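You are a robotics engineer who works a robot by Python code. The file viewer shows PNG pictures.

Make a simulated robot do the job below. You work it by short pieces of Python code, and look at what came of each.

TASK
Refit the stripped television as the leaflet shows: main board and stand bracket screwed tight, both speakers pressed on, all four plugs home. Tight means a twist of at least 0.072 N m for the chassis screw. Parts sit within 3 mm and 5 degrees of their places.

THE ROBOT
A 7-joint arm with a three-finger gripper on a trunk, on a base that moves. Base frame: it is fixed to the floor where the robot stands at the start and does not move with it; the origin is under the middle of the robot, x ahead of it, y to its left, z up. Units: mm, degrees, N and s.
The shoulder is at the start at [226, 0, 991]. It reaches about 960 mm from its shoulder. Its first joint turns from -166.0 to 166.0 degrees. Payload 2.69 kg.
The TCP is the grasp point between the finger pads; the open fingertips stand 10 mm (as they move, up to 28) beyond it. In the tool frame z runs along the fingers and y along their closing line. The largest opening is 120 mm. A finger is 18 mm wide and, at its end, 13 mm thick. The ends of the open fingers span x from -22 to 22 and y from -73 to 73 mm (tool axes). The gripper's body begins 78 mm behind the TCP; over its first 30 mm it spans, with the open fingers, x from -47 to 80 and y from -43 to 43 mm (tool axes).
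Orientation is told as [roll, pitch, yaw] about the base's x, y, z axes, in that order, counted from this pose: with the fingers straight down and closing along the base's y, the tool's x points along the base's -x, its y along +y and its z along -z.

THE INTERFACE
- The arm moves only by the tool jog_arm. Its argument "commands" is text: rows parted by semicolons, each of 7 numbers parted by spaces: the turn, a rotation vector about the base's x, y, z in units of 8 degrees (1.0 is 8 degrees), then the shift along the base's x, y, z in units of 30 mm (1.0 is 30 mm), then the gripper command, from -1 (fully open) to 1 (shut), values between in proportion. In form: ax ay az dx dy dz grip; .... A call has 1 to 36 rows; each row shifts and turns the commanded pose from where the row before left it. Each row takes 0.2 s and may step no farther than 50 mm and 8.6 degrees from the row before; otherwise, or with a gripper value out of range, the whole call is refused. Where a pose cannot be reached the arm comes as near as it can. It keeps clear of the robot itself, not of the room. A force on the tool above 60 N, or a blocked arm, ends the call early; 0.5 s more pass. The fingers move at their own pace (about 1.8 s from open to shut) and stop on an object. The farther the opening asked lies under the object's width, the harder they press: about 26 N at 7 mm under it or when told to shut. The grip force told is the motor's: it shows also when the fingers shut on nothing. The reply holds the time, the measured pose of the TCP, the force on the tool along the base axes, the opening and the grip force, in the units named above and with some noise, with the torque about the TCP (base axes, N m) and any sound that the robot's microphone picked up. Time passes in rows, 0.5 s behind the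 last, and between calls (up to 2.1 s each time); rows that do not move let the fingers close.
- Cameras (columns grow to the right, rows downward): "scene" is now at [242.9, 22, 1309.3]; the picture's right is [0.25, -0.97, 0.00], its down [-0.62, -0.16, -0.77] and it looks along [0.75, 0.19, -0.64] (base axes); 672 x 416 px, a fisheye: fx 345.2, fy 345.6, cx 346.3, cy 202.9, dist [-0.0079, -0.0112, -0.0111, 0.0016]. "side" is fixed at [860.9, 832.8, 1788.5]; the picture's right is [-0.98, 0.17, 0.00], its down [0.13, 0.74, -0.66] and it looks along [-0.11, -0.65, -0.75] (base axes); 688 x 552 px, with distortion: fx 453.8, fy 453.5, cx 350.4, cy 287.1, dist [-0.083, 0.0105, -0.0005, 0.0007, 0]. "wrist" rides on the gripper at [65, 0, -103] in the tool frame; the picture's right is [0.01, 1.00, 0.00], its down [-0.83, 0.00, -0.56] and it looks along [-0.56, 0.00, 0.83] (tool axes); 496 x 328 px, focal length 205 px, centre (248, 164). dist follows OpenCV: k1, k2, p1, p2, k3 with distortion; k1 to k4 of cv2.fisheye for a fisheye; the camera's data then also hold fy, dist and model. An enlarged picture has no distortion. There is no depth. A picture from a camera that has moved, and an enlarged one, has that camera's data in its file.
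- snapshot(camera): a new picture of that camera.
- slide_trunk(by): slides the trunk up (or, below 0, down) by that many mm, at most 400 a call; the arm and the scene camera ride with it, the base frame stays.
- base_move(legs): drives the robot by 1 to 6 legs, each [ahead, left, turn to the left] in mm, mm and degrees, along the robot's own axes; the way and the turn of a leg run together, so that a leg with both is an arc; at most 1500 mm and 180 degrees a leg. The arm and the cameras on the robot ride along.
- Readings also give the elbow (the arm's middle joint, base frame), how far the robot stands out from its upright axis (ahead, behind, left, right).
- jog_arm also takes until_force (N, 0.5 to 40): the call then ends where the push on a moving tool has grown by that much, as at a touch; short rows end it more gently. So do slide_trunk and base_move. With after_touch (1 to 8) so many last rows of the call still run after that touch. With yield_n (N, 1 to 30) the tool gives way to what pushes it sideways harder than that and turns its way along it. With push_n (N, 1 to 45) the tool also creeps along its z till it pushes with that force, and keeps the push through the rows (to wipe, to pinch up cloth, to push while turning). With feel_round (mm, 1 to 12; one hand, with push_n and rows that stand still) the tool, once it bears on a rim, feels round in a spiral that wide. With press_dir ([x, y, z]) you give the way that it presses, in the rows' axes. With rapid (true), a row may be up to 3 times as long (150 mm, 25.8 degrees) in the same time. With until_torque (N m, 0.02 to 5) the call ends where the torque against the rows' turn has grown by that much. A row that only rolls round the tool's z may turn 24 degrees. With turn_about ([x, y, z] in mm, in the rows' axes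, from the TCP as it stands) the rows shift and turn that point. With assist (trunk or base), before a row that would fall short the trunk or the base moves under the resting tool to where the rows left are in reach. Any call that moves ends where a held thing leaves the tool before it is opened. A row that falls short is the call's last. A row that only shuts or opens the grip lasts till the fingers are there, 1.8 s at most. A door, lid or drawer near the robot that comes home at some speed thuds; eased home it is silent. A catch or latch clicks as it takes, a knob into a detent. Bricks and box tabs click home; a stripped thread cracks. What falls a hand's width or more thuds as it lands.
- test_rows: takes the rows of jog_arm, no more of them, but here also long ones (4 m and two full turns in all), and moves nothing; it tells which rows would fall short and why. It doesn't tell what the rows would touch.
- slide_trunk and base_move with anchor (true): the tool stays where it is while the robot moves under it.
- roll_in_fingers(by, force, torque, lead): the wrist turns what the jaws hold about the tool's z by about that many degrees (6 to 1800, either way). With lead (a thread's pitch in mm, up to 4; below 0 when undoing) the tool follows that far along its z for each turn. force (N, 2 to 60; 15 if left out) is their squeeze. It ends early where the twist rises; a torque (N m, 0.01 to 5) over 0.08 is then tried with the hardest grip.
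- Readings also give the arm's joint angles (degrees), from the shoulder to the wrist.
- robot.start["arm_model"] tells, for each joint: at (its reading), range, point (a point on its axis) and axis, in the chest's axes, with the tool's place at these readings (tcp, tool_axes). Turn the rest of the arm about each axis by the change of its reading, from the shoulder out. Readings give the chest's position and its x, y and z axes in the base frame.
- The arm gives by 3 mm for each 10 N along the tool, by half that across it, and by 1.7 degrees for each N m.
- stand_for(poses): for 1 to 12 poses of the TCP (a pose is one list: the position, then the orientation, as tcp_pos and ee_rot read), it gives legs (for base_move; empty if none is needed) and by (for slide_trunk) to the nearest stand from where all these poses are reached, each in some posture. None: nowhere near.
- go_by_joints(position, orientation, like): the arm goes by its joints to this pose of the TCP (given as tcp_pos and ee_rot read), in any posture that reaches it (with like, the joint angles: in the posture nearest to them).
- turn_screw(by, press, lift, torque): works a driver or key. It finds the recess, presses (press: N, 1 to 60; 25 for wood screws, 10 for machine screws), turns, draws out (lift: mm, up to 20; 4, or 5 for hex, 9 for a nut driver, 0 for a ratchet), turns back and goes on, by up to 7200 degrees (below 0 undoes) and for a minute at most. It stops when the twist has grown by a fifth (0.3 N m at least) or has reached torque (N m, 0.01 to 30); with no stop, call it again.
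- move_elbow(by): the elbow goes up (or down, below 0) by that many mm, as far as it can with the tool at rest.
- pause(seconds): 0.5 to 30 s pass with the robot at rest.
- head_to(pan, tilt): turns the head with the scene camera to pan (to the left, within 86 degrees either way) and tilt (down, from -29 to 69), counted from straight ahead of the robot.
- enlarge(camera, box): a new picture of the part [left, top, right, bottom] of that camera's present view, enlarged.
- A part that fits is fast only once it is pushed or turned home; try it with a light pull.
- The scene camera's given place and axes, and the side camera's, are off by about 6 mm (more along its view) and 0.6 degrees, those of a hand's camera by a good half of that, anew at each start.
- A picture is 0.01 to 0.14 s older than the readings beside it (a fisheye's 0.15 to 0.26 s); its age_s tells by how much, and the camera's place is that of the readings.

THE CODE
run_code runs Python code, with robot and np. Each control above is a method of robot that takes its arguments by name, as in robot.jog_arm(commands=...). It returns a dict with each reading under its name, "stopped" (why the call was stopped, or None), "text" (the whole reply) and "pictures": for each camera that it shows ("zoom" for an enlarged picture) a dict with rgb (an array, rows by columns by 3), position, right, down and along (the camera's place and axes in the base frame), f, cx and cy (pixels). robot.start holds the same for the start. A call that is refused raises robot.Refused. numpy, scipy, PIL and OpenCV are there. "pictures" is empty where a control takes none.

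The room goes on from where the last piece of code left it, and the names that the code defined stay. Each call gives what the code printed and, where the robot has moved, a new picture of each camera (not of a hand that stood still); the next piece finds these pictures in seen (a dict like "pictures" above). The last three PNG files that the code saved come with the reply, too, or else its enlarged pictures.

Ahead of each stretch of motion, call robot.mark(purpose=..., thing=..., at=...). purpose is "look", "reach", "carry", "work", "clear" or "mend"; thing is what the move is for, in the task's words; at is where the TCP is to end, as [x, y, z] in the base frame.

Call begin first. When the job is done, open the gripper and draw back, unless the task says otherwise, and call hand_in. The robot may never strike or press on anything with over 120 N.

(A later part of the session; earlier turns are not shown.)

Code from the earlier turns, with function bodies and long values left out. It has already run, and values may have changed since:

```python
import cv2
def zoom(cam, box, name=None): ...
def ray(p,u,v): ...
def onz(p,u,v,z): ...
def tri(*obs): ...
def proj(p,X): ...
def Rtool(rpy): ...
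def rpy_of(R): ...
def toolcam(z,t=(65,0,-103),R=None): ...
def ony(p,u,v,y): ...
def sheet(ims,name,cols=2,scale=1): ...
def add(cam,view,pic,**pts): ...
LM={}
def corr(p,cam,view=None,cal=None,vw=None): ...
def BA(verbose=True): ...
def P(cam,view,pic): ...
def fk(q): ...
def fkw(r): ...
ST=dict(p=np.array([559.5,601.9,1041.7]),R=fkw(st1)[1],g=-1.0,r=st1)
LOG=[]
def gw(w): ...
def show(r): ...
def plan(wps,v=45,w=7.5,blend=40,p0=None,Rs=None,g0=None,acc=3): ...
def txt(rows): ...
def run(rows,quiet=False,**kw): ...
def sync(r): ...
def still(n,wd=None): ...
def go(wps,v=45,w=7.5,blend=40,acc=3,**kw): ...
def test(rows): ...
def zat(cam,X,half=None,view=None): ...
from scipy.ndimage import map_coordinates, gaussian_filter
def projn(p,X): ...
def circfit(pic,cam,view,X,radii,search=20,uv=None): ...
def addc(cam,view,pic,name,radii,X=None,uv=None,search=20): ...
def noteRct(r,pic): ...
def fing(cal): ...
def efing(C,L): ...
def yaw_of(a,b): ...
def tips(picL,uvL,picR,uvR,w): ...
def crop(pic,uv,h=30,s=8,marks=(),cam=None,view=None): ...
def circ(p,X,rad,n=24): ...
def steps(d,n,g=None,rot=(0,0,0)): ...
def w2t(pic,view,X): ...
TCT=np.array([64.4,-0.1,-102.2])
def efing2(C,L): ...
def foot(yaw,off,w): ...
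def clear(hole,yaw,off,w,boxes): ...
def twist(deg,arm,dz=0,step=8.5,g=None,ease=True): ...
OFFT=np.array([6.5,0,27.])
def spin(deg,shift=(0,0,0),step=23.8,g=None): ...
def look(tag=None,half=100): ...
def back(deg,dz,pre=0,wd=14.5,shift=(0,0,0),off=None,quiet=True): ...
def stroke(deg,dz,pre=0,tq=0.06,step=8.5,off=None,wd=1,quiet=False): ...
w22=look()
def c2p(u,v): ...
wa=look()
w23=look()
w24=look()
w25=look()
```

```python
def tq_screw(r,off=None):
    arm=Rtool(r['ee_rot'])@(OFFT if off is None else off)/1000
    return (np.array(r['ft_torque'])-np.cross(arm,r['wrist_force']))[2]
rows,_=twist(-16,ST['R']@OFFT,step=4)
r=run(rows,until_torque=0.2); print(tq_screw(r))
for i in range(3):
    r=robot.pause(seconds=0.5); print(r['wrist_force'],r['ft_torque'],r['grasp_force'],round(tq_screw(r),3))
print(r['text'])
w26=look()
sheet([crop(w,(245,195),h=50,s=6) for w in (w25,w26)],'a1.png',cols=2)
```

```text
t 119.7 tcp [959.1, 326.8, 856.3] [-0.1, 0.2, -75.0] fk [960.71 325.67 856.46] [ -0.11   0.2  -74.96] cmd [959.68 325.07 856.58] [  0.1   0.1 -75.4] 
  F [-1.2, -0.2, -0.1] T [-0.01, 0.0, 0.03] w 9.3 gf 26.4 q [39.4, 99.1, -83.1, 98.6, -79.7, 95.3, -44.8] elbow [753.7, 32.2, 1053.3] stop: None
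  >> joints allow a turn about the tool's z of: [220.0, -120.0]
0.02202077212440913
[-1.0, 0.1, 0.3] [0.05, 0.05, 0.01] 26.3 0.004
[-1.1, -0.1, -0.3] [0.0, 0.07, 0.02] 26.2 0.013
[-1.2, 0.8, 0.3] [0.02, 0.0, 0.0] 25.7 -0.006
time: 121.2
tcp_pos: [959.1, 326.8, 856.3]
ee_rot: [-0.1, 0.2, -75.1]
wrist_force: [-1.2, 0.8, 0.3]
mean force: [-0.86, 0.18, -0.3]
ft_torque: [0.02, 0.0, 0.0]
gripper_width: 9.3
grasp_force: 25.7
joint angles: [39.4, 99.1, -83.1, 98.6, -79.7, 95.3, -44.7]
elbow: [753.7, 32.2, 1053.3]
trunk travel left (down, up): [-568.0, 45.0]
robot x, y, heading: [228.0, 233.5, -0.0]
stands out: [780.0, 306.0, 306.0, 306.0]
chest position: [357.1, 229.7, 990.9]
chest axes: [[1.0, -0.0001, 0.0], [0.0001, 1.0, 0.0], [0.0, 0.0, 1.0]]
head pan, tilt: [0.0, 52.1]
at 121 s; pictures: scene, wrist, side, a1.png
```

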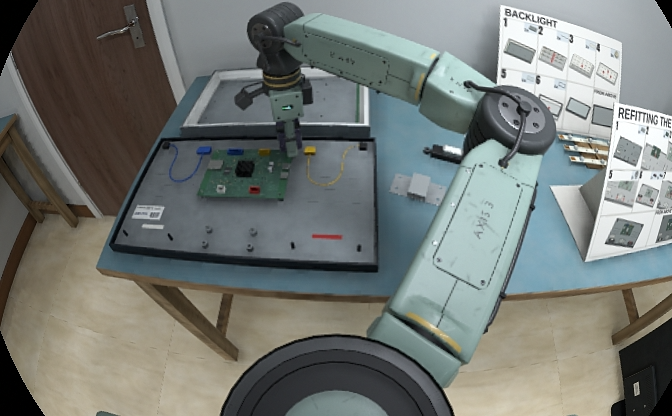

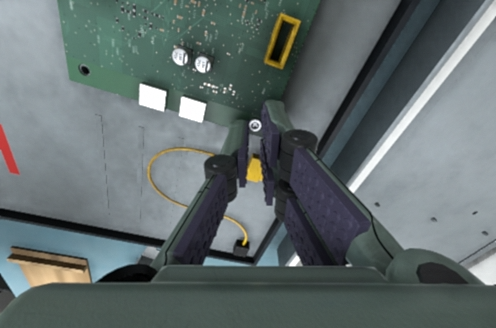

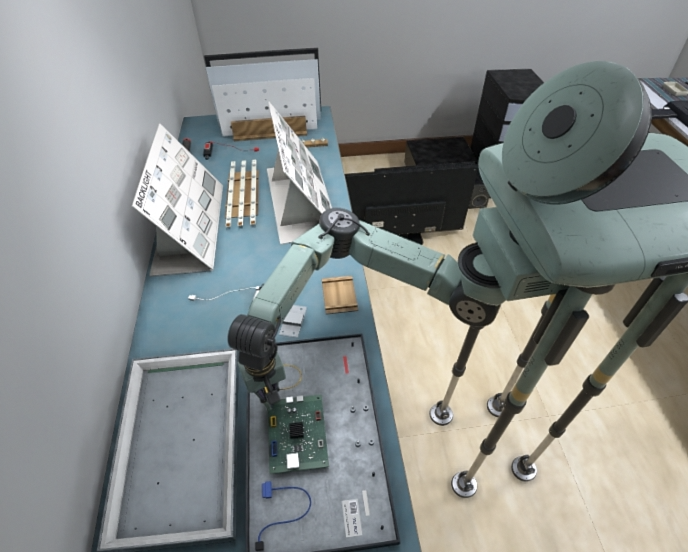

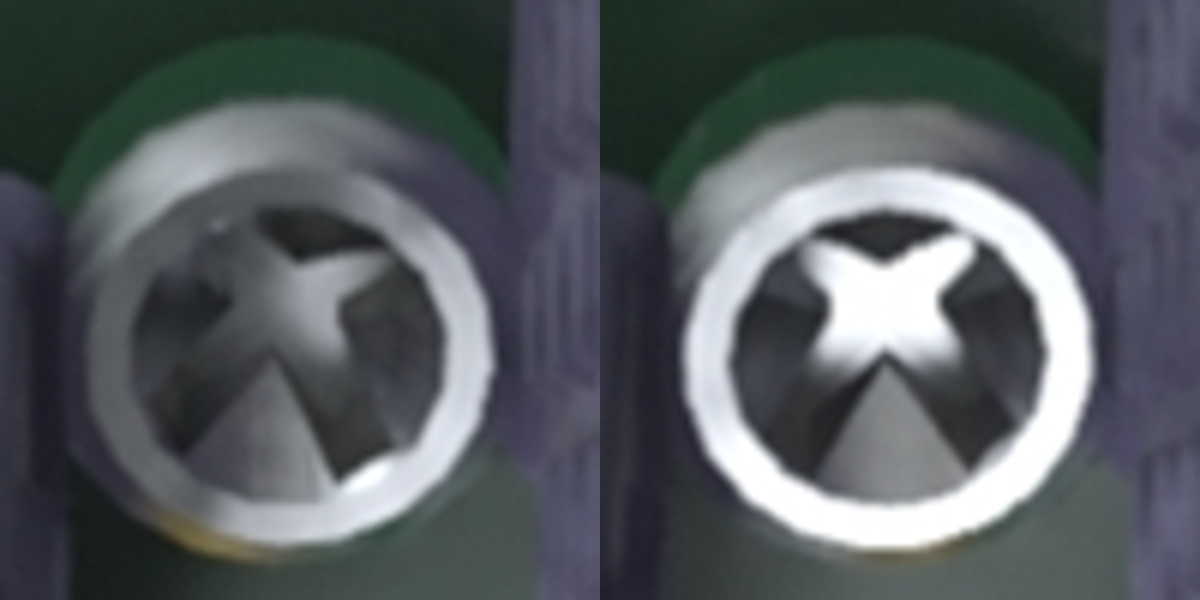

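```python
pt=corr(toolcam(w26,TCT),'wrist'); hd=onz(pt,243,204.5,26.3); print(hd)
d=ST['R']@np.array([hd[0],-0.8,0])+[-0.1,0,0.1]
r=run(still(1,14.5)+steps(d,2,g=14.5)+still(1,14.5)+still(1,0)+still(2,0))
w27=zoom('wrist',[215,100,297,154])
sheet([crop(w27,(245,190),h=100,s=4)],'a1.png',cols=1)
```

```text
[ 5.87 -0.07 26.3 ]
t 123.5 tcp [955.7, 331.2, 856.7] [-0.1, 0.2, -75.1] fk [958.53 330.3  856.67] [ -0.07   0.21 -75.16] cmd [957.33 330.54 856.69] [  0.1   0.1 -75.4] 
  F [-0.7, 0.0, -1.2] T [-0.01, 0.02, -0.08] w 6.7 gf 25.5 q [39.0, 99.2, -83.1, 98.9, -79.6, 95.2, -43.9] elbow [751.5, 33.0, 1051.7] stop: None
  >> mean force: [-0.58, -0.06, -0.03]
  >> joints allow a turn about the tool's z of: [220.0, -130.0]
at 124 s; pictures: scene, wrist, side, a1.png
```

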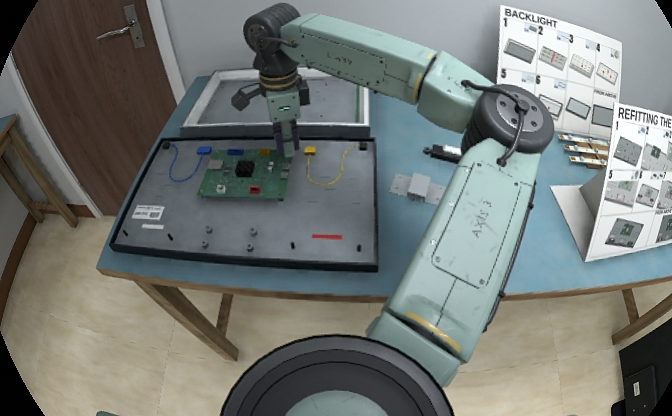

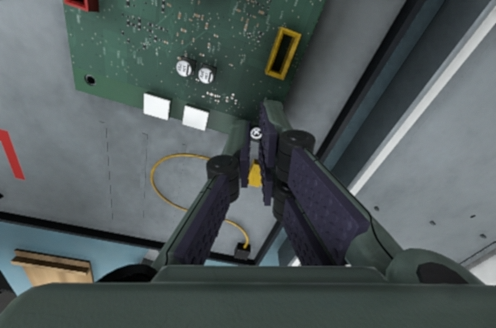

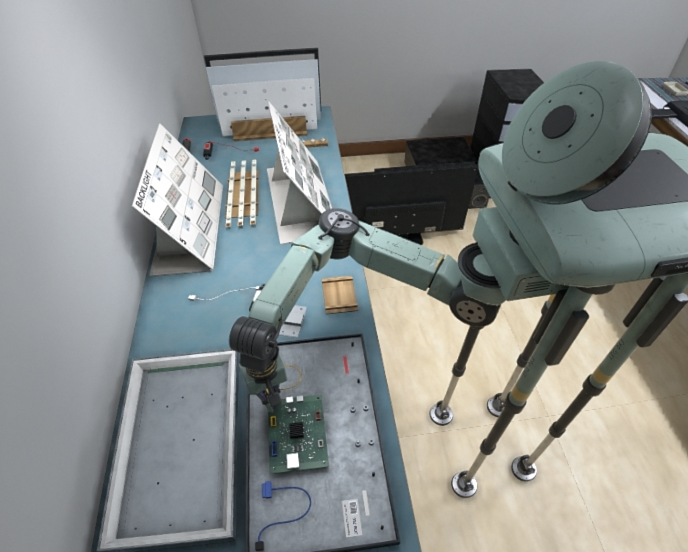

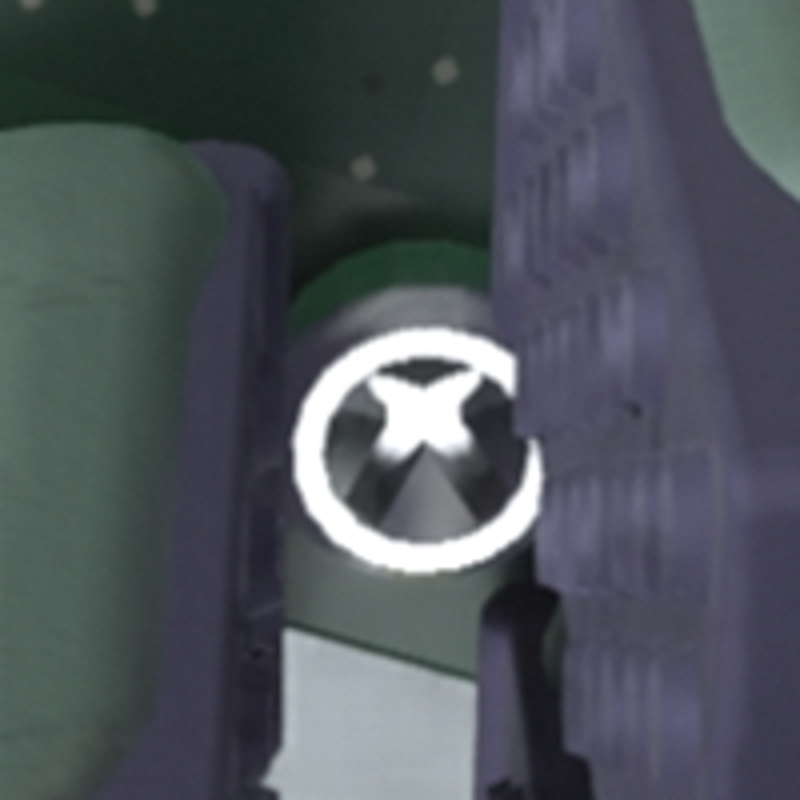

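```python
OFFV=np.array([0,1.1,27.])
rows,_=twist(-36,ST['R']@OFFV,step=2.4)
r=run(rows,until_torque=0.11); print(tq_screw(r,OFFV))
w28=zoom('wrist',[215,100,297,154])
sheet([crop(w,(250,200),h=50,s=6) for w in (w27,w28)],'a1.png',cols=2)
```

```text
t 126.8 tcp [955.3, 332.9, 858.0] [-0.3, 0.3, -111.1] fk [956.4  332.72 856.17] [  -0.32    0.46 -111.06] cmd [957.34 331.25 856.69] [   0.1    0.1 -111.4] 
  F [-5.9, 1.8, 0.2] T [0.07, 0.12, 0.0] w 4.2 gf 22.9 q [39.3, 101.3, -84.9, 99.3, -77.6, 92.7, -8.1] elbow [750.2, 33.9, 1064.4] stop: None
  >> joints allow a turn about the tool's z of: [190.0, -160.0]
-0.0004436856803569835
at 127 s; pictures: scene, wrist, side, a1.png
```

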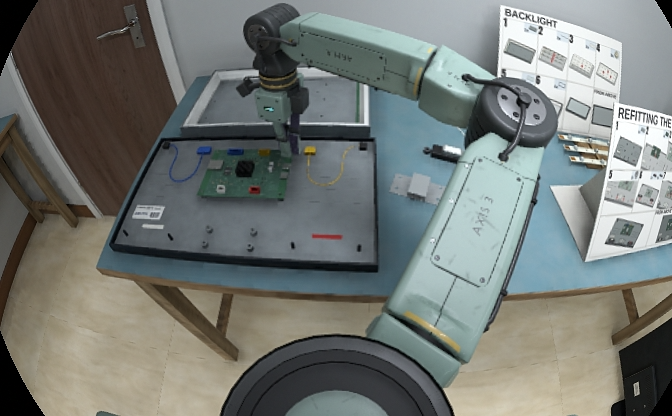

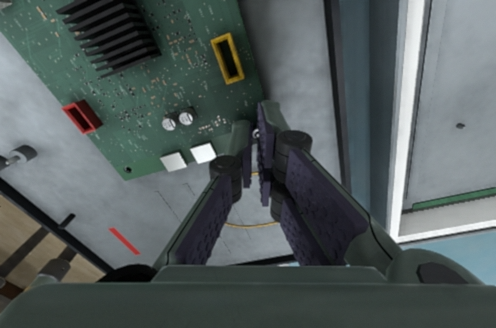

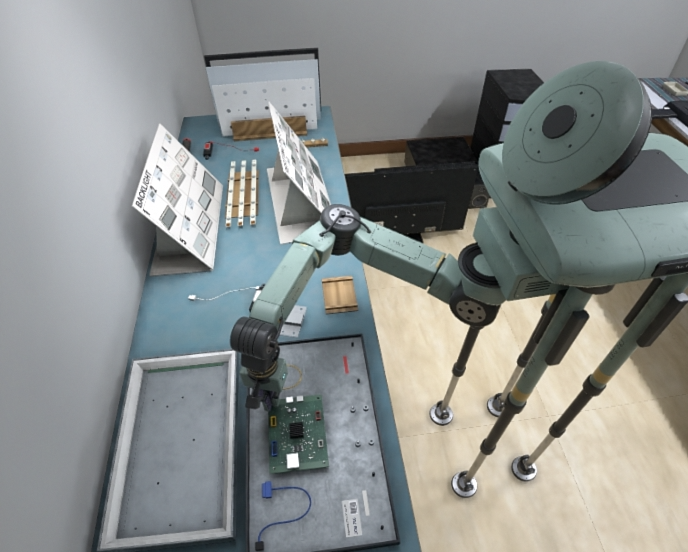

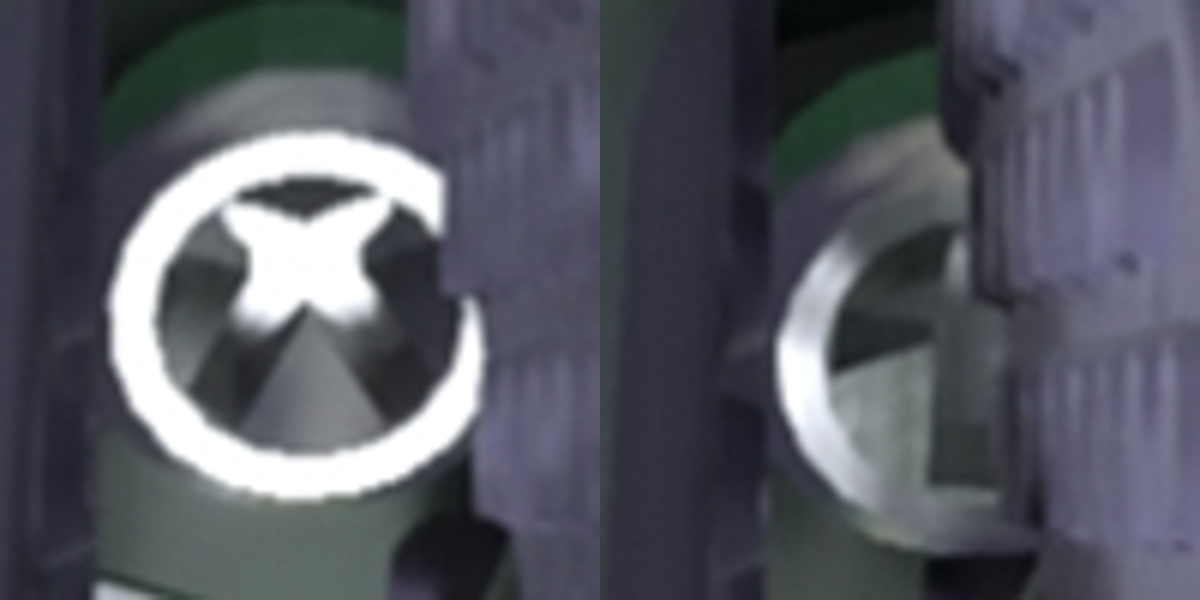

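```python
def rect(pic,uv,z,yaw,S=40,half=5):
    pt=corr(toolcam(pic,TCT),'wrist'); c=onz(pt,*uv,z); R=Rtool([0,0,yaw])
    g=np.linspace(-half,half,2*half*S); Y,X=np.meshgrid(-g,-g)   # picture up = world +x, left = +y
    Pw=np.stack([X,Y,0*X],-1).reshape(-1,3)@R+c
    q=projn(pt,Pw)-0.5
    a=np.stack([map_coordinates(pic['rgb'][...,k].astype(float),[q[:,1],q[:,0]],order=3) for k in range(3)],-1).reshape(len(g),len(g),3)
    a=np.clip(255*(np.clip(a,0,255)/255)**0.7,0,255).astype(np.uint8).copy()
    for k in range(0,360,10):
        r1=3.7 if k%90 else 3.2
        cv2.line(a,tuple(int(half*S+S*r1*f(np.radians(k))) for f in(np.cos,np.sin)),tuple(int(half*S+S*4.1*f(np.radians(k))) for f in(np.cos,np.sin)),(255,0,255),1)
    return a
sheet([rect(w22,c2p(295,392),26.5,167.1),rect(w23,(243,205),26.3,11.2),rect(w24,(243.2,208),26.3,-13),rect(w25,(243.4,204.5),26.3,-59.3),rect(w26,(243,204.5),26.3,-75),rect(w27,(249.7,202.3),26.3,-75.1),rect(w28,(260.5,209.5),26.3,-111.1)],'a1.png',cols=4)
```

```text
at 127 s; pictures: a1.png
```

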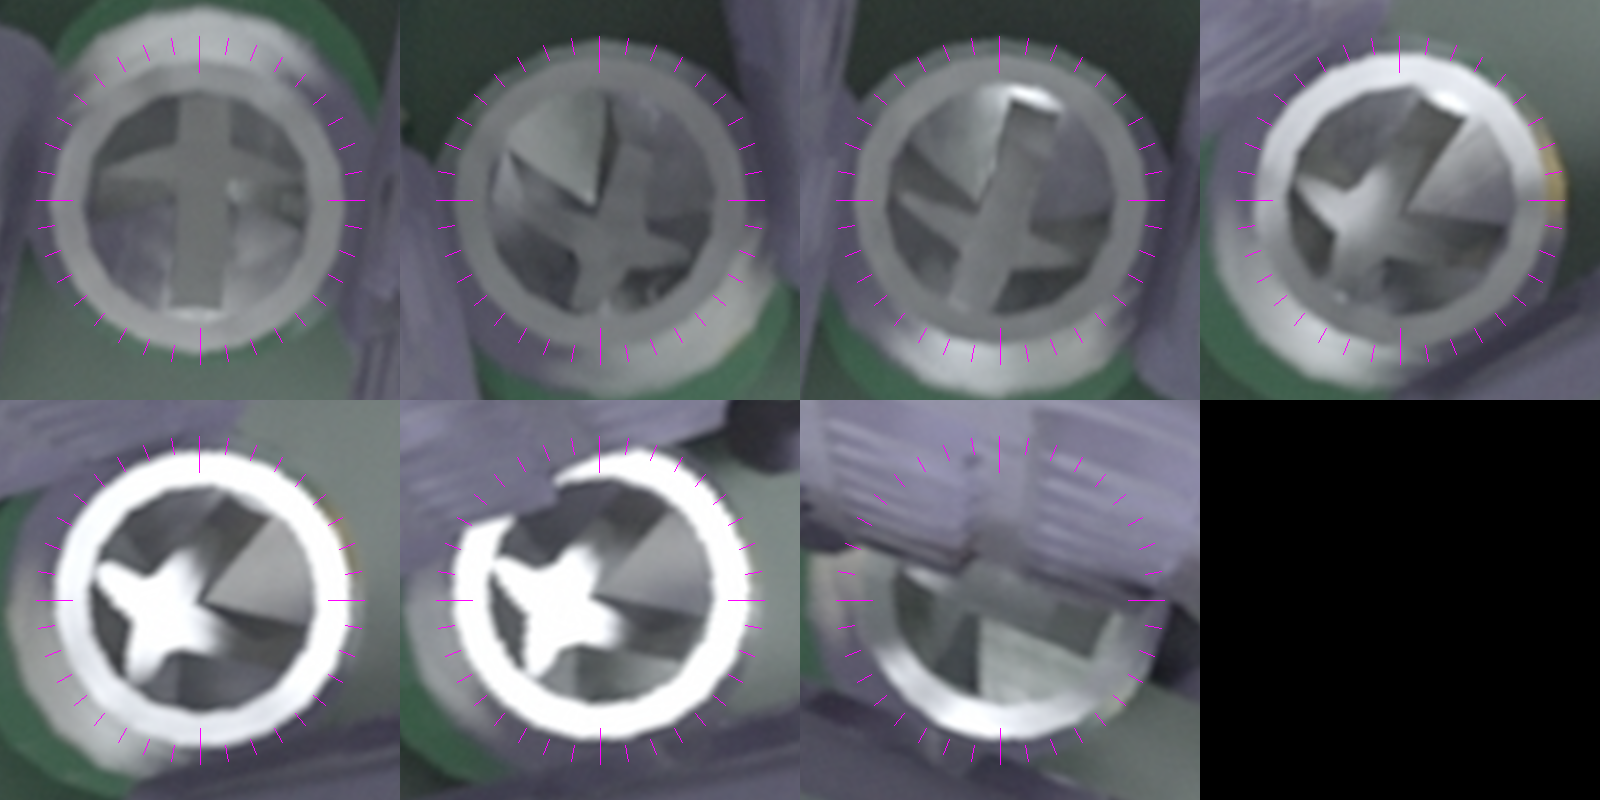

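```python
d=ST['R']@np.array([-6.5,1.0,0])
r=run(still(1,14.5)+steps(d,2,g=14.5),quiet=False); wa=look()
pt=corr(toolcam(wa,TCT),'wrist')
def findhead(pic,z,guess=(6.5,0),search=30):
    pt=toolcam(pic,TCT); pt['rgb']=pic['rgb']
    q,s=circfit(pt,'wrist',None,[guess[0],guess[1],z],[2.85,3.68],search=search)
    return onz(corr(pt,'wrist'),*q,z),q,s
hd,q,s=findhead(wa,26.4); print(hd,q,s)
sheet([crop(wa,(245,170),h=100,s=3,marks=[circ(pt,hd,3.68)]),rect(wa,q,26.4,r['ee_rot'][2])],'a1.png')
```

```text
t 128.3 tcp [954.6, 333.4, 857.0] [-0.5, 0.8, -110.6] fk [953.53 332.35 858.01] [  -0.49    0.87 -110.66] cmd [955.9  324.84 856.68] [   0.1    0.1 -111.4] 
  F [-3.1, 18.2, -0.8] T [0.39, 0.18, 0.06] w 14.9 gf 0.0 q [39.9, 101.2, -84.7, 99.7, -77.4, 92.4, -8.6] elbow [749.3, 31.8, 1062.8] stop: None
  >> joints allow a turn about the tool's z of: [190.0, -160.0]
[ 2.99  2.25 26.4 ] [263.47 228.68] 2.476227674166532
at 128 s; pictures: scene, wrist, side, a1.png
```

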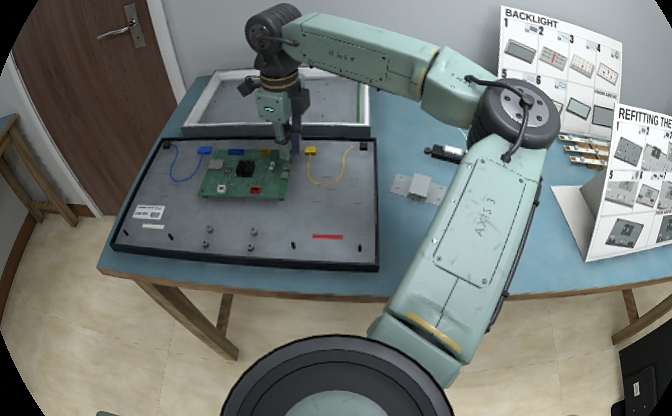

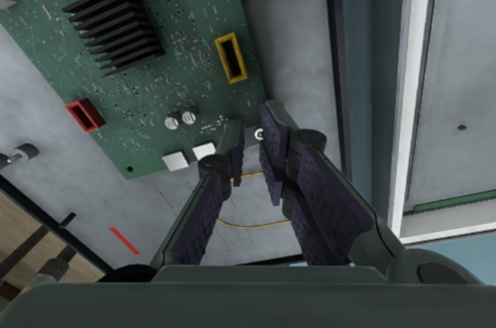

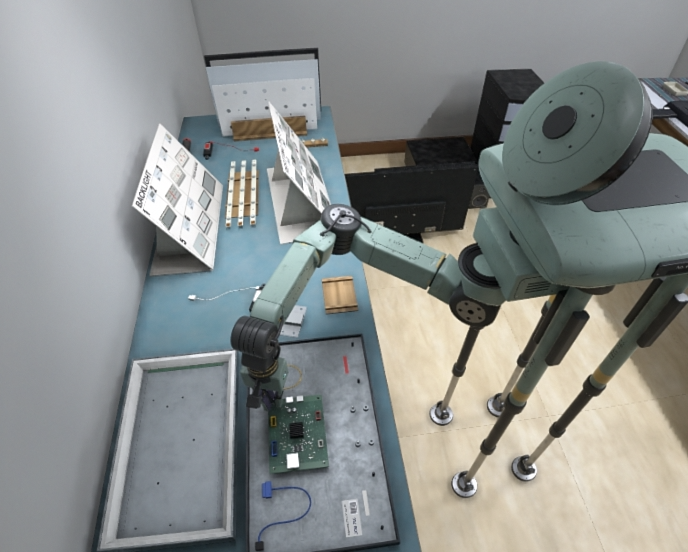

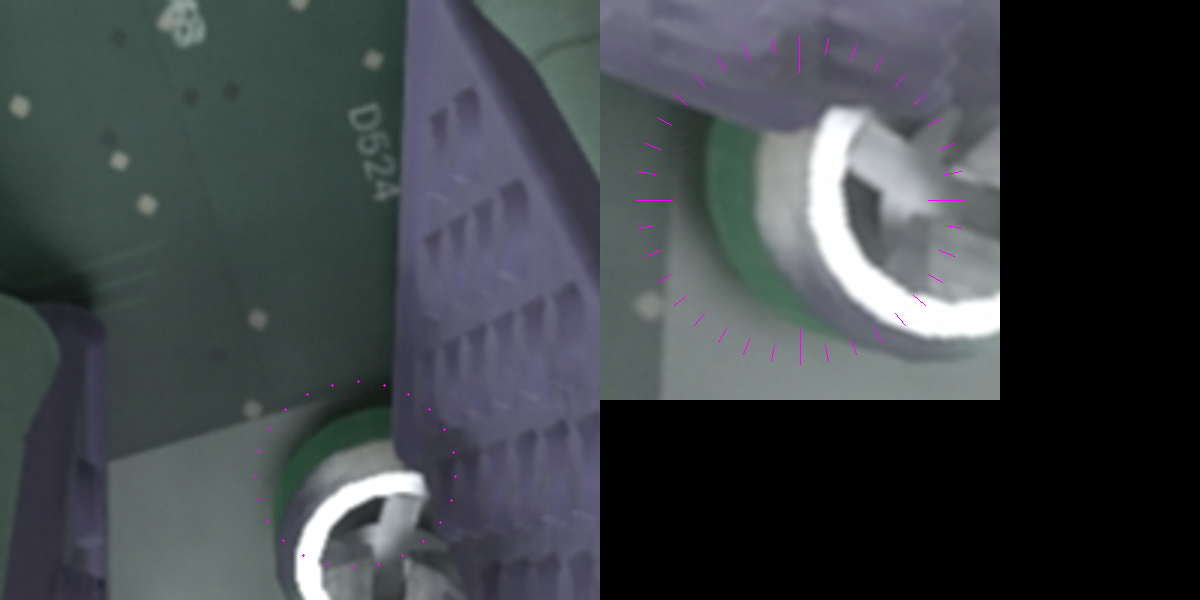

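```python
robot.mark(purpose="mend", thing="chassis screw", at=[957,330,857])
d=ST['R']@np.array([5.0,1.0,0])
r=run(steps(d,2)+still(1,20)+still(2,20),quiet=False); wa=zoom('wrist',[215,98,297,152])
hd,q,s=findhead(wa,26.4,guess=(2,0),search=40); print(hd,q,s); pt=corr(toolcam(wa,TCT),'wrist')
sb=zat('side',LM['bossbL']*.5+LM['bossbR']*.5)
def chk(pic,cam,view,names,radii=[2.45,6]):
    for n in names:
        q,s=circfit(pic,cam,view,LM[n],radii,search=14); print(n,onz(corr(pic,cam,view),*q,LM[n][2])-LM[n],round(s,1))
chk(sb,'side','S',['bossbL','bossbR'])
sheet([crop(wa,(245,170),h=100,s=3,marks=[circ(pt,hd,3.68)]),rect(wa,q,26.4,r['ee_rot'][2])],'a1.png')
```

```text
t 129.6 tcp [958.5, 327.8, 857.0] [0.2, 0.0, -111.2] fk [958.88 327.58 858.55] [   0.18    0.13 -111.1 ] cmd [958.66 329.13 856.69] [   0.1    0.1 -111.4] 
  F [0.4, -1.0, 1.4] T [-0.03, 0.02, 0.0] w 19.8 gf 0.1 q [39.4, 101.6, -85.0, 98.9, -77.9, 92.9, -8.6] elbow [748.8, 33.3, 1066.0] stop: None
  >> mean force: [0.34, -0.17, 1.62]
  >> joints allow a turn about the tool's z of: [190.0, -160.0]
[ 2.77 -2.65 26.4 ] [218.97 194.08] 9.02750720648313
bossbL [-0.04  0.23  0.  ] 6.7
bossbR [0.02 0.03 0.  ] 6.9
at 130 s; pictures: scene, wrist, side, a1.png
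```

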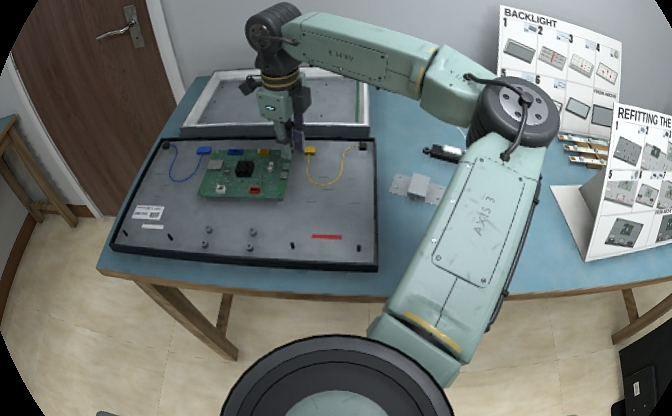

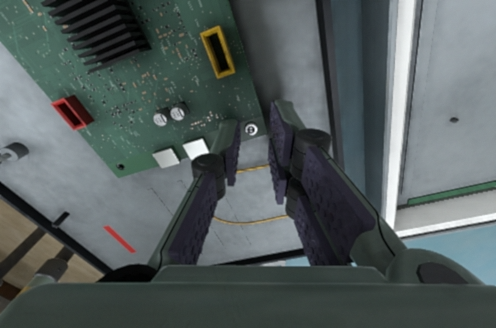

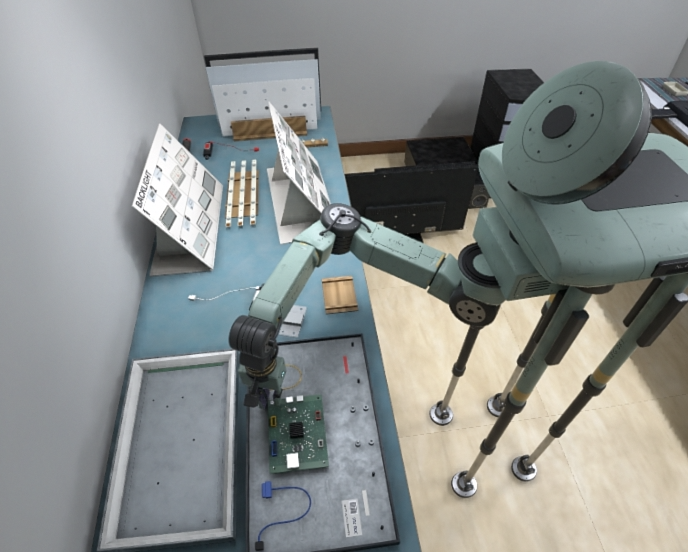

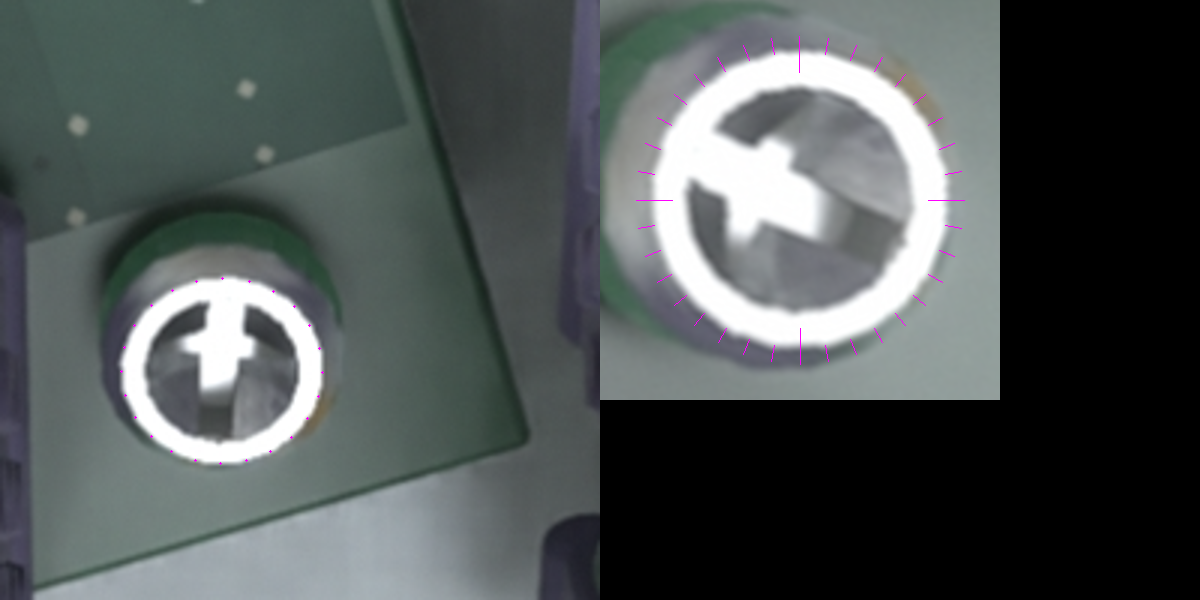

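```python
robot.mark(purpose="work", thing="chassis screw", at=[956,325,857])
d=ST['R']@np.array([hd[0]-7.2,hd[1],0])+[0,0,0.1]
r=run(steps(d,2,g=15)+still(1,15)+still(1,0)+still(2,0)); wa=look(); h0,q,s=findhead(wa,26.4); print(h0,s)
def mf(r):
    for l in r['text'].split('\n'):
        if l.startswith('mean force'): return np.array(eval(l.split(':')[1]))
    return np.array(r['wrist_force'])
tot=0
for dx in (5,1.5,1.5,1.2):
    r=run(steps(ST['R']@np.array([dx,0,0]),3 if dx>2 else 1)+still(3),quiet=True); tot+=dx
    wb=look(); h,q,s=findhead(wb,26.4); F=ST['R'].T@mf(r); print(tot,'F tool',F,'head',h,r['gripper_width'],r['grasp_force'])
    if h0[0]-h[0]>0.7 or abs(F[0])>19.5: break
sheet([crop(w,(245,170),h=100,s=3) for w in (wa,wb)],'a1.png')
```

```text
t 131.7 tcp [954.4, 325.2, 856.8] [0.3, 0.0, -111.2] fk [954.99 325.28 857.6 ] [   0.33    0.06 -111.09] cmd [954.58 325.96 856.78] [   0.1    0.1 -111.4] 
  F [4.1, -0.1, 0.0] T [-0.04, -0.07, -0.04] w 9.1 gf 25.5 q [40.1, 101.6, -84.9, 100.0, -78.0, 92.8, -8.2] elbow [748.2, 29.1, 1067.2] stop: None
  >> mean force: [1.18, -0.23, 0.12]
  >> joints allow a turn about the tool's z of: [190.0, -160.0]
[ 5.67 -0.04 26.4 ] 7.619299051280614
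5 F tool [-10.46  -0.06  -0.63] head [ 5.61 -0.05 26.4 ] 9.1 25.8
6.5 F tool [-12.62   0.82  -0.66] head [ 5.5  -0.05 26.4 ] 9.1 25.5
8.0 F tool [-16.2   -0.29  -1.53] head [ 4.71 -0.04 26.4 ] 9.1 26.3
at 135 s; pictures: scene, wrist, side, a1.png
```

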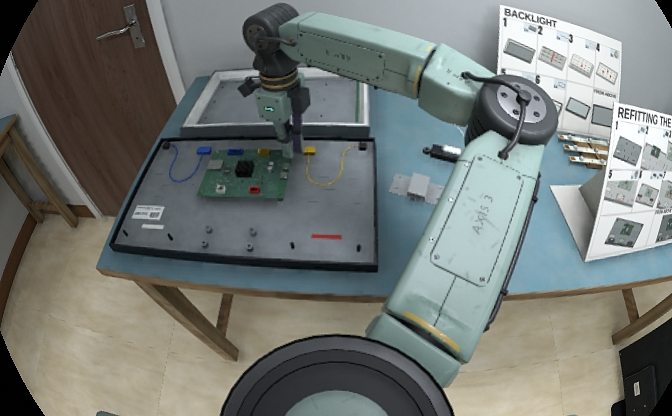

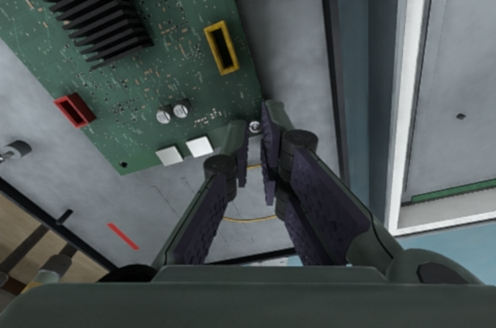

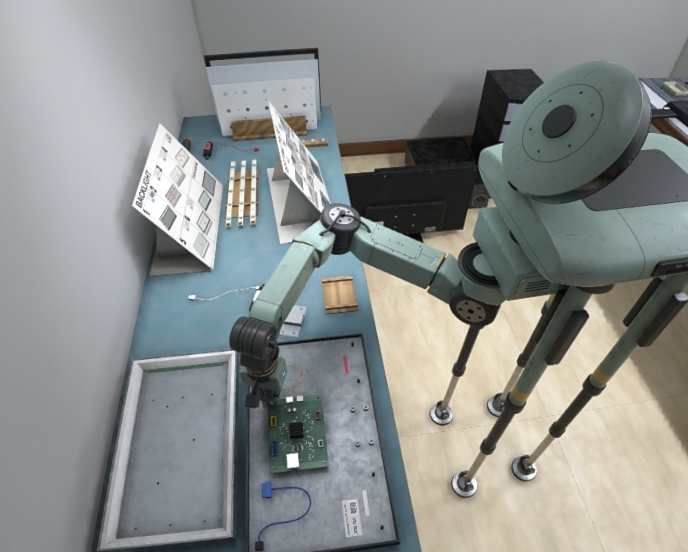

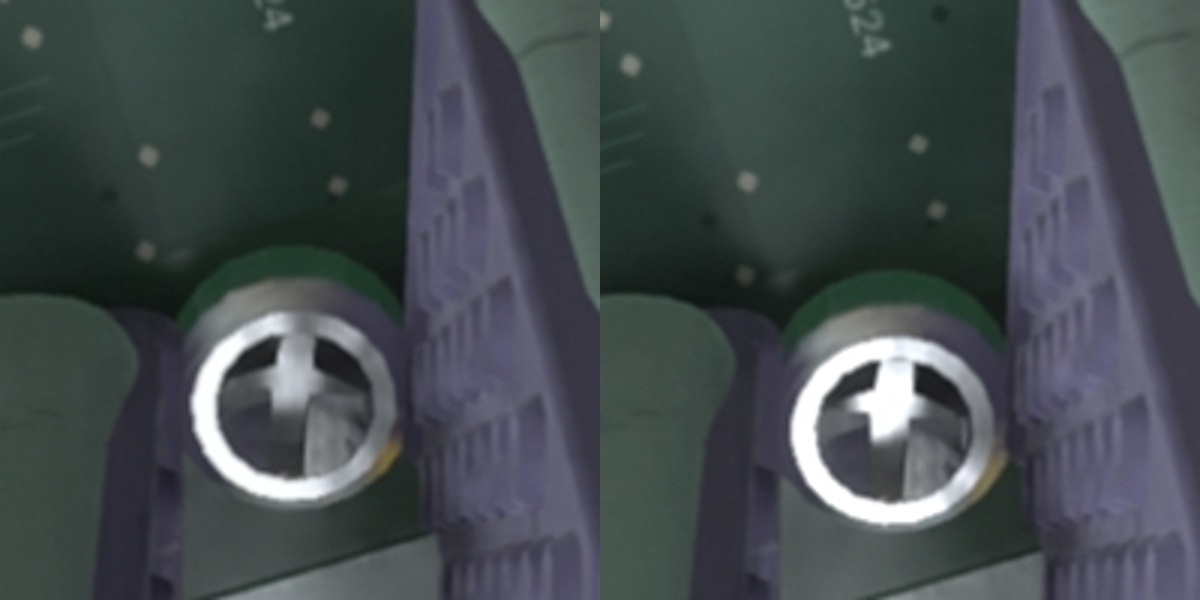

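```python
for p,R,x in LOG[-3:]: print(x['time'],x['tcp_pos'],x['ee_rot'],R.T@np.array(x['wrist_force']),x['ft_torque'],x['chest position'])
wb=look(); print(findhead(wb,26.4))
r=robot.pause(seconds=0.5); print(r['time'],ST['R'].T@mf(r),r['gripper_width'],r['tcp_pos'],r['chest position'])
wb=look(); print(findhead(wb,26.4))
```

```text
133.0 [954.6, 325.5, 856.9] [0.2, -0.5, -111.4] [-10.9    0.41  -0.42] [-0.29, 0.15, -0.01] [355.8, 228.5, 991.9]
133.9 [954.7, 325.7, 856.9] [0.0, -0.8, -111.3] [-12.39   0.45  -1.02] [-0.3, 0.09, 0.0] [355.8, 228.5, 991.9]
134.8 [956.7, 327.3, 856.7] [0.0, -0.9, -111.5] [-15.69  -0.29  -0.43] [-0.37, 0.15, -0.03] [355.2, 229.1, 992.1]
(array([ 4.71, -0.04, 26.4 ]), array([242.97, 214.05]), np.float64(8.219138435771386))
135.3 [-16.12  -0.09  -1.4 ] 9.1 [956.7, 327.4, 856.7] [355.2, 229.2, 992.1]
(array([ 4.62, -0.06, 26.4 ]), array([242.84, 214.8 ]), np.float64(8.251489139403438))
at 135 s; pictures: scene, wrist, side, 252_zoom.png, 254_zoom.png
```

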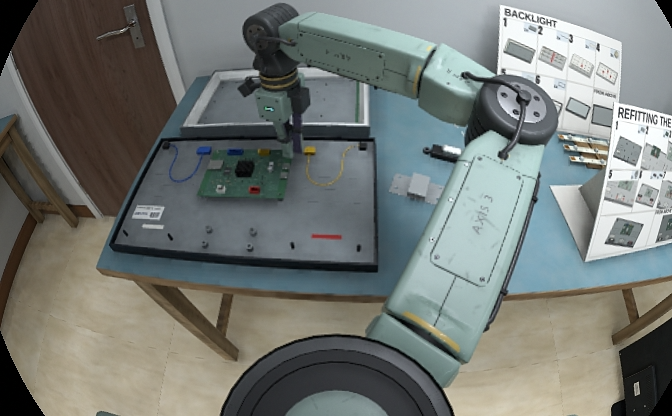

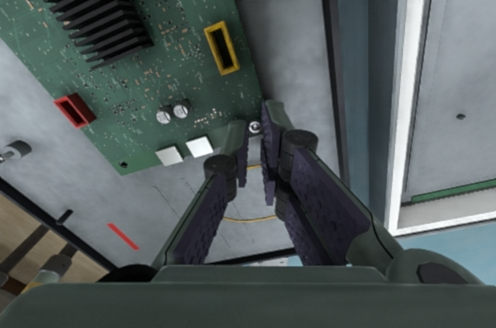

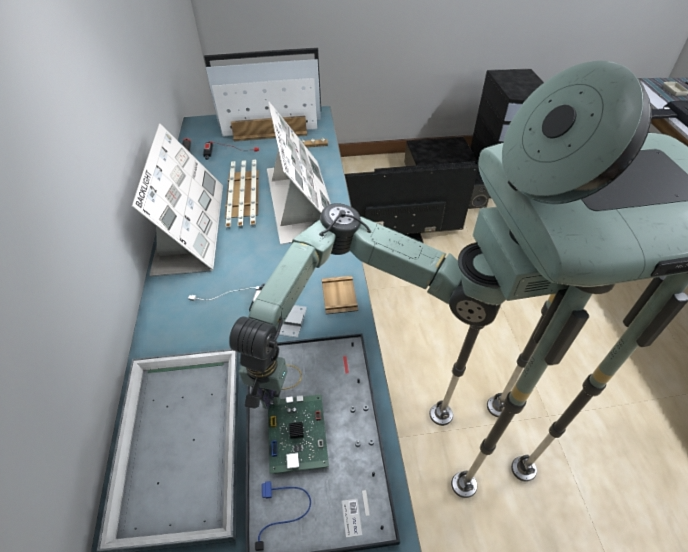

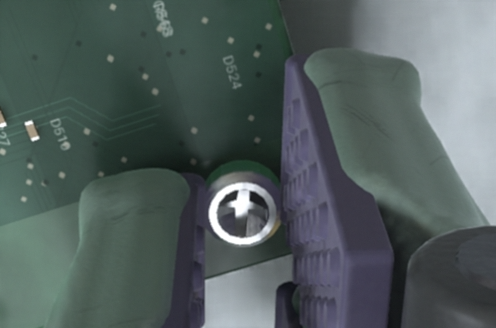

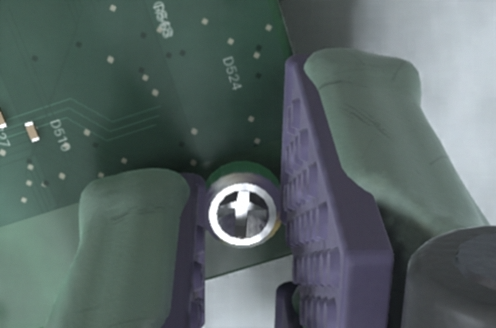

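```python
r=run(steps(ST['R']@np.array([-7,0,0]),3)+still(1,14.5)+steps(ST['R']@np.array([4.4,-1.0,0]),2,g=14.5)+still(1,14.5),quiet=True)
def look2(): return zoom('wrist',[215,99,297,153])
wa=look2(); h0,q0,s=findhead(wa,26.4,guess=(0,1)); print(h0,s); y0=r['ee_rot'][2]
rows=[]
e=np.array([h0[0],h0[1]-1.4,0])
if np.linalg.norm(e)>0.6: rows+=steps(ST['R']@e,1)
assert np.linalg.norm(e)<3
OFFV=np.array([0,1.6,27.])
tw,_=twist(-48,ST['R']@OFFV,step=8,g=0)
r=run(rows+still(1,0)+tw,until_torque=0.10)
wb=look2(); h1,q1,s=findhead(wb,26.4,guess=(0,1.7),search=10); print(len(rows),h1,s)
sheet([rect(wa,q0,26.4,y0),rect(wb,q1,26.4,r['ee_rot'][2])],'a1.png')
```

```text
[ 0.7   1.52 26.4 ] 8.880735612640457
t 138.8 tcp [955.1, 333.3, 856.5] [-0.2, 0.0, -122.0] fk [955.27 333.88 856.85] [  -0.28    0.08 -122.02] cmd [956.92 332.93 856.79] [   0.1    0.1 -159.4] 
  F [0.5, 2.1, 0.6] T [-0.02, 0.04, -0.01] w 2.4 gf 22.9 q [39.1, 102.3, -85.8, 99.2, -76.9, 92.0, 2.8] elbow [747.9, 31.8, 1071.2] stop: stopped in row 5: the torque grew by the amount asked; the commanded pose is now the measured one
  >> joints allow a turn about the tool's z of: [170.0, -170.0]
  >> stopped in row 5: the torque grew by the amount asked; the commanded pose is now the measured one
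1 [-0.94  2.86 26.4 ] 3.323784683996205
at 139 s; pictures: scene, wrist, side, a1.png
```

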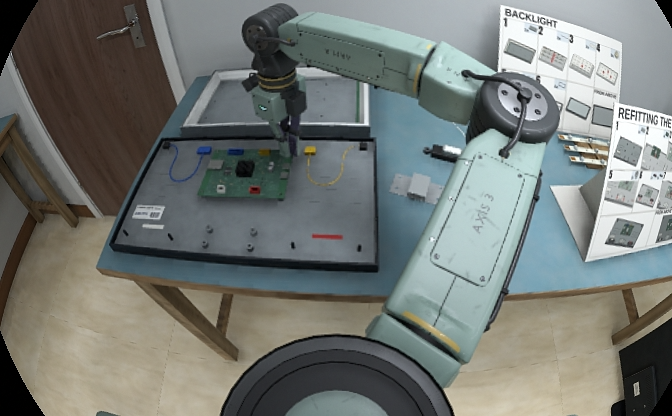

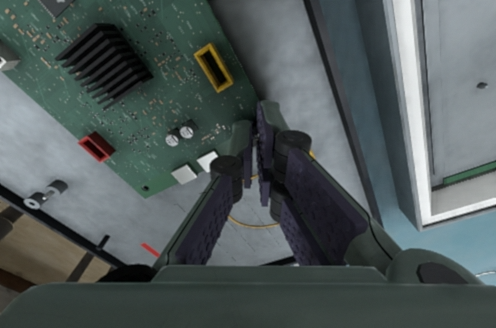

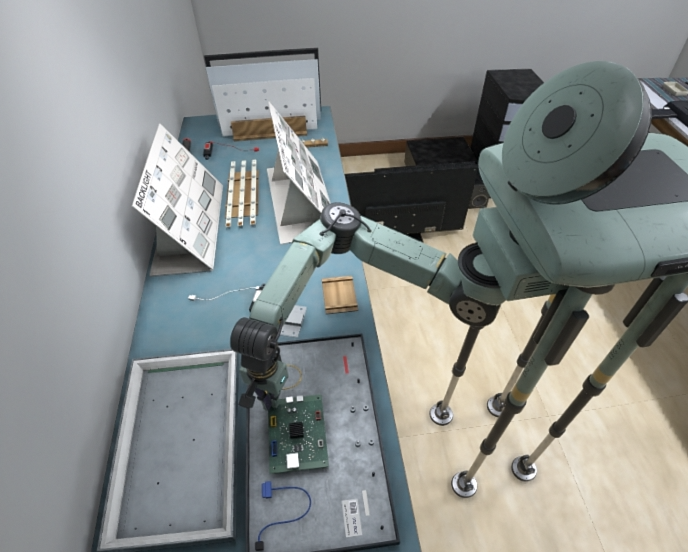

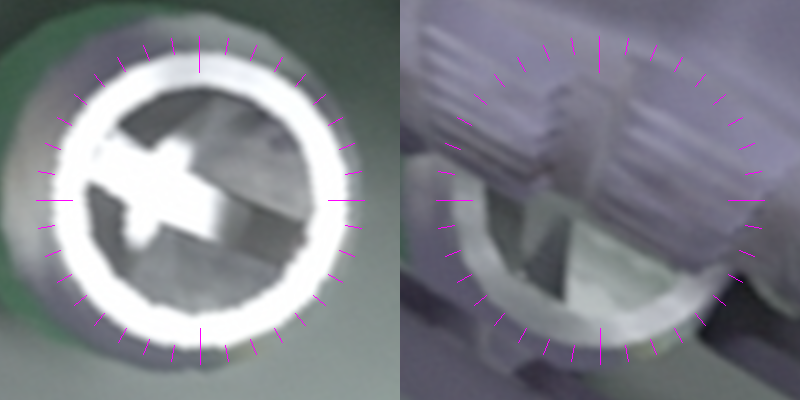

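```python
robot.mark(purpose="clear", thing="chassis screw", at=[955,333,870])
r=run(steps([0,0,3],3,g=26)+steps([0,0,10],3,g=26),until_force=25)
wb=look(); h1,q1,s=findhead(wb,39.4,guess=(0,3),search=40); print(h1,s)
sb=zat('side',LM['bossbL']*.5+LM['bossbR']*.5); chk(sb,'side','S',['bossbL','bossbR'])
sheet([wb,rect(wb,q1,39.4,r['ee_rot'][2])],'a1.png')
```

```text
t 140.5 tcp [953.9, 334.4, 861.3] [-1.3, -0.2, -122.0] fk [953.71 334.05 860.49] [  -1.23   -0.17 -121.91] cmd [955.18 333.59 869.67] [  -0.2    0.  -122. ] 
  F [-4.9, 3.7, -16.1] T [0.24, 0.35, -0.01] w 25.1 gf 0.1 q [39.0, 102.6, -85.2, 98.7, -75.6, 92.8, 2.5] elbow [752.9, 34.9, 1071.7] stop: None
  >> joints allow a turn about the tool's z of: [170.0, -170.0]
[-4.29  7.97 39.4 ] 1.9045497248175554
bossbL [ 5.58 -0.57  0.  ] 3.6
bossbR [ 5.77 -0.87  0.  ] 3.6
at 141 s; pictures: scene, wrist, side, a1.png
```

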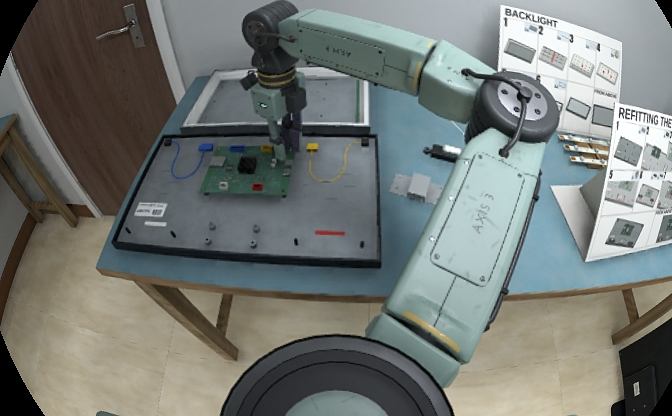

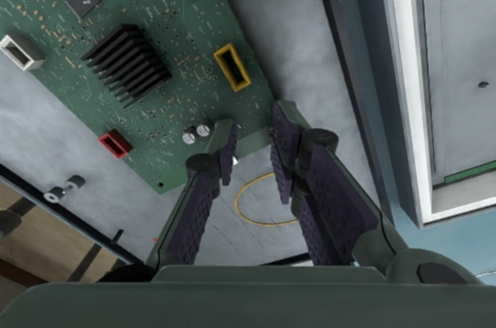

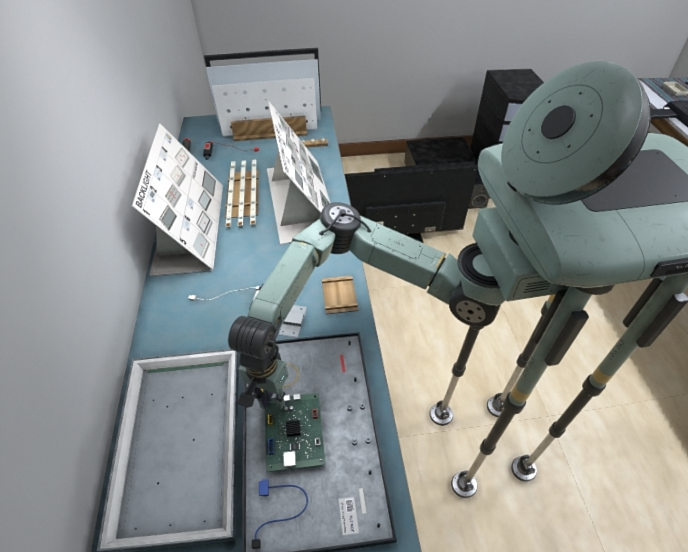

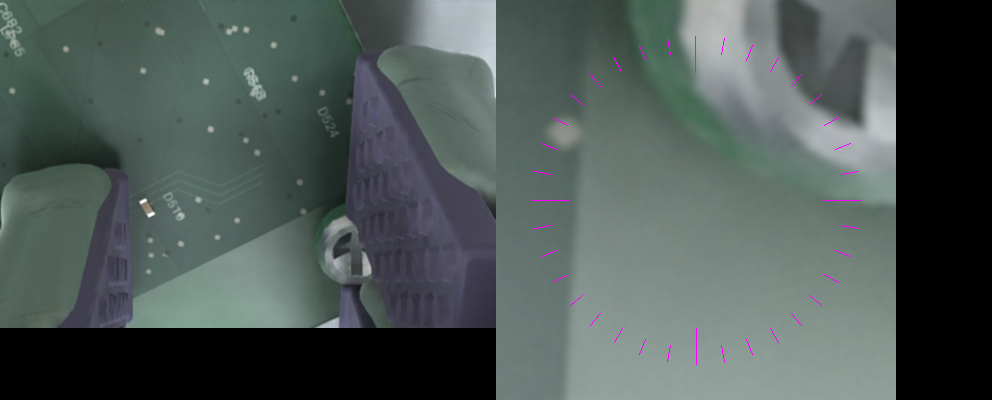

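```python
robot.mark(purpose="mend", thing="chassis", at=[946,340,858])
r=run(steps([-10,6.8,-2],6)+steps([0,0,-8],6)+still(2))
sb=zat('side',LM['bossbL']*.5+LM['bossbR']*.5); chk(sb,'side','S',['bossbL','bossbR'])
wb=zoom('wrist',[235,102,317,156]); sheet([wb,sb],'a1.png')
```

```text
t 143.5 tcp [947.7, 337.5, 858.7] [0.0, -0.1, -122.3] fk [947.52 336.95 857.85] [   0.02   -0.08 -122.16] cmd [945.18 340.39 859.67] [  -0.2    0.  -122. ] 
  F [2.6, -3.5, -3.1] T [-0.09, -0.04, 0.0] w 26.5 gf 2.0 q [39.2, 102.8, -85.4, 100.8, -76.6, 92.1, 4.5] elbow [748.3, 35.9, 1075.1] stop: None
  >> mean force: [1.6, -3.75, -3.78]
  >> joints allow a turn about the tool's z of: [170.0, -170.0]
bossbL [ 2.28 -1.93  0.  ] 6.6
bossbR [ 2.15 -2.12  0.  ] 6.9
at 144 s; pictures: scene, wrist, side, a1.png
```

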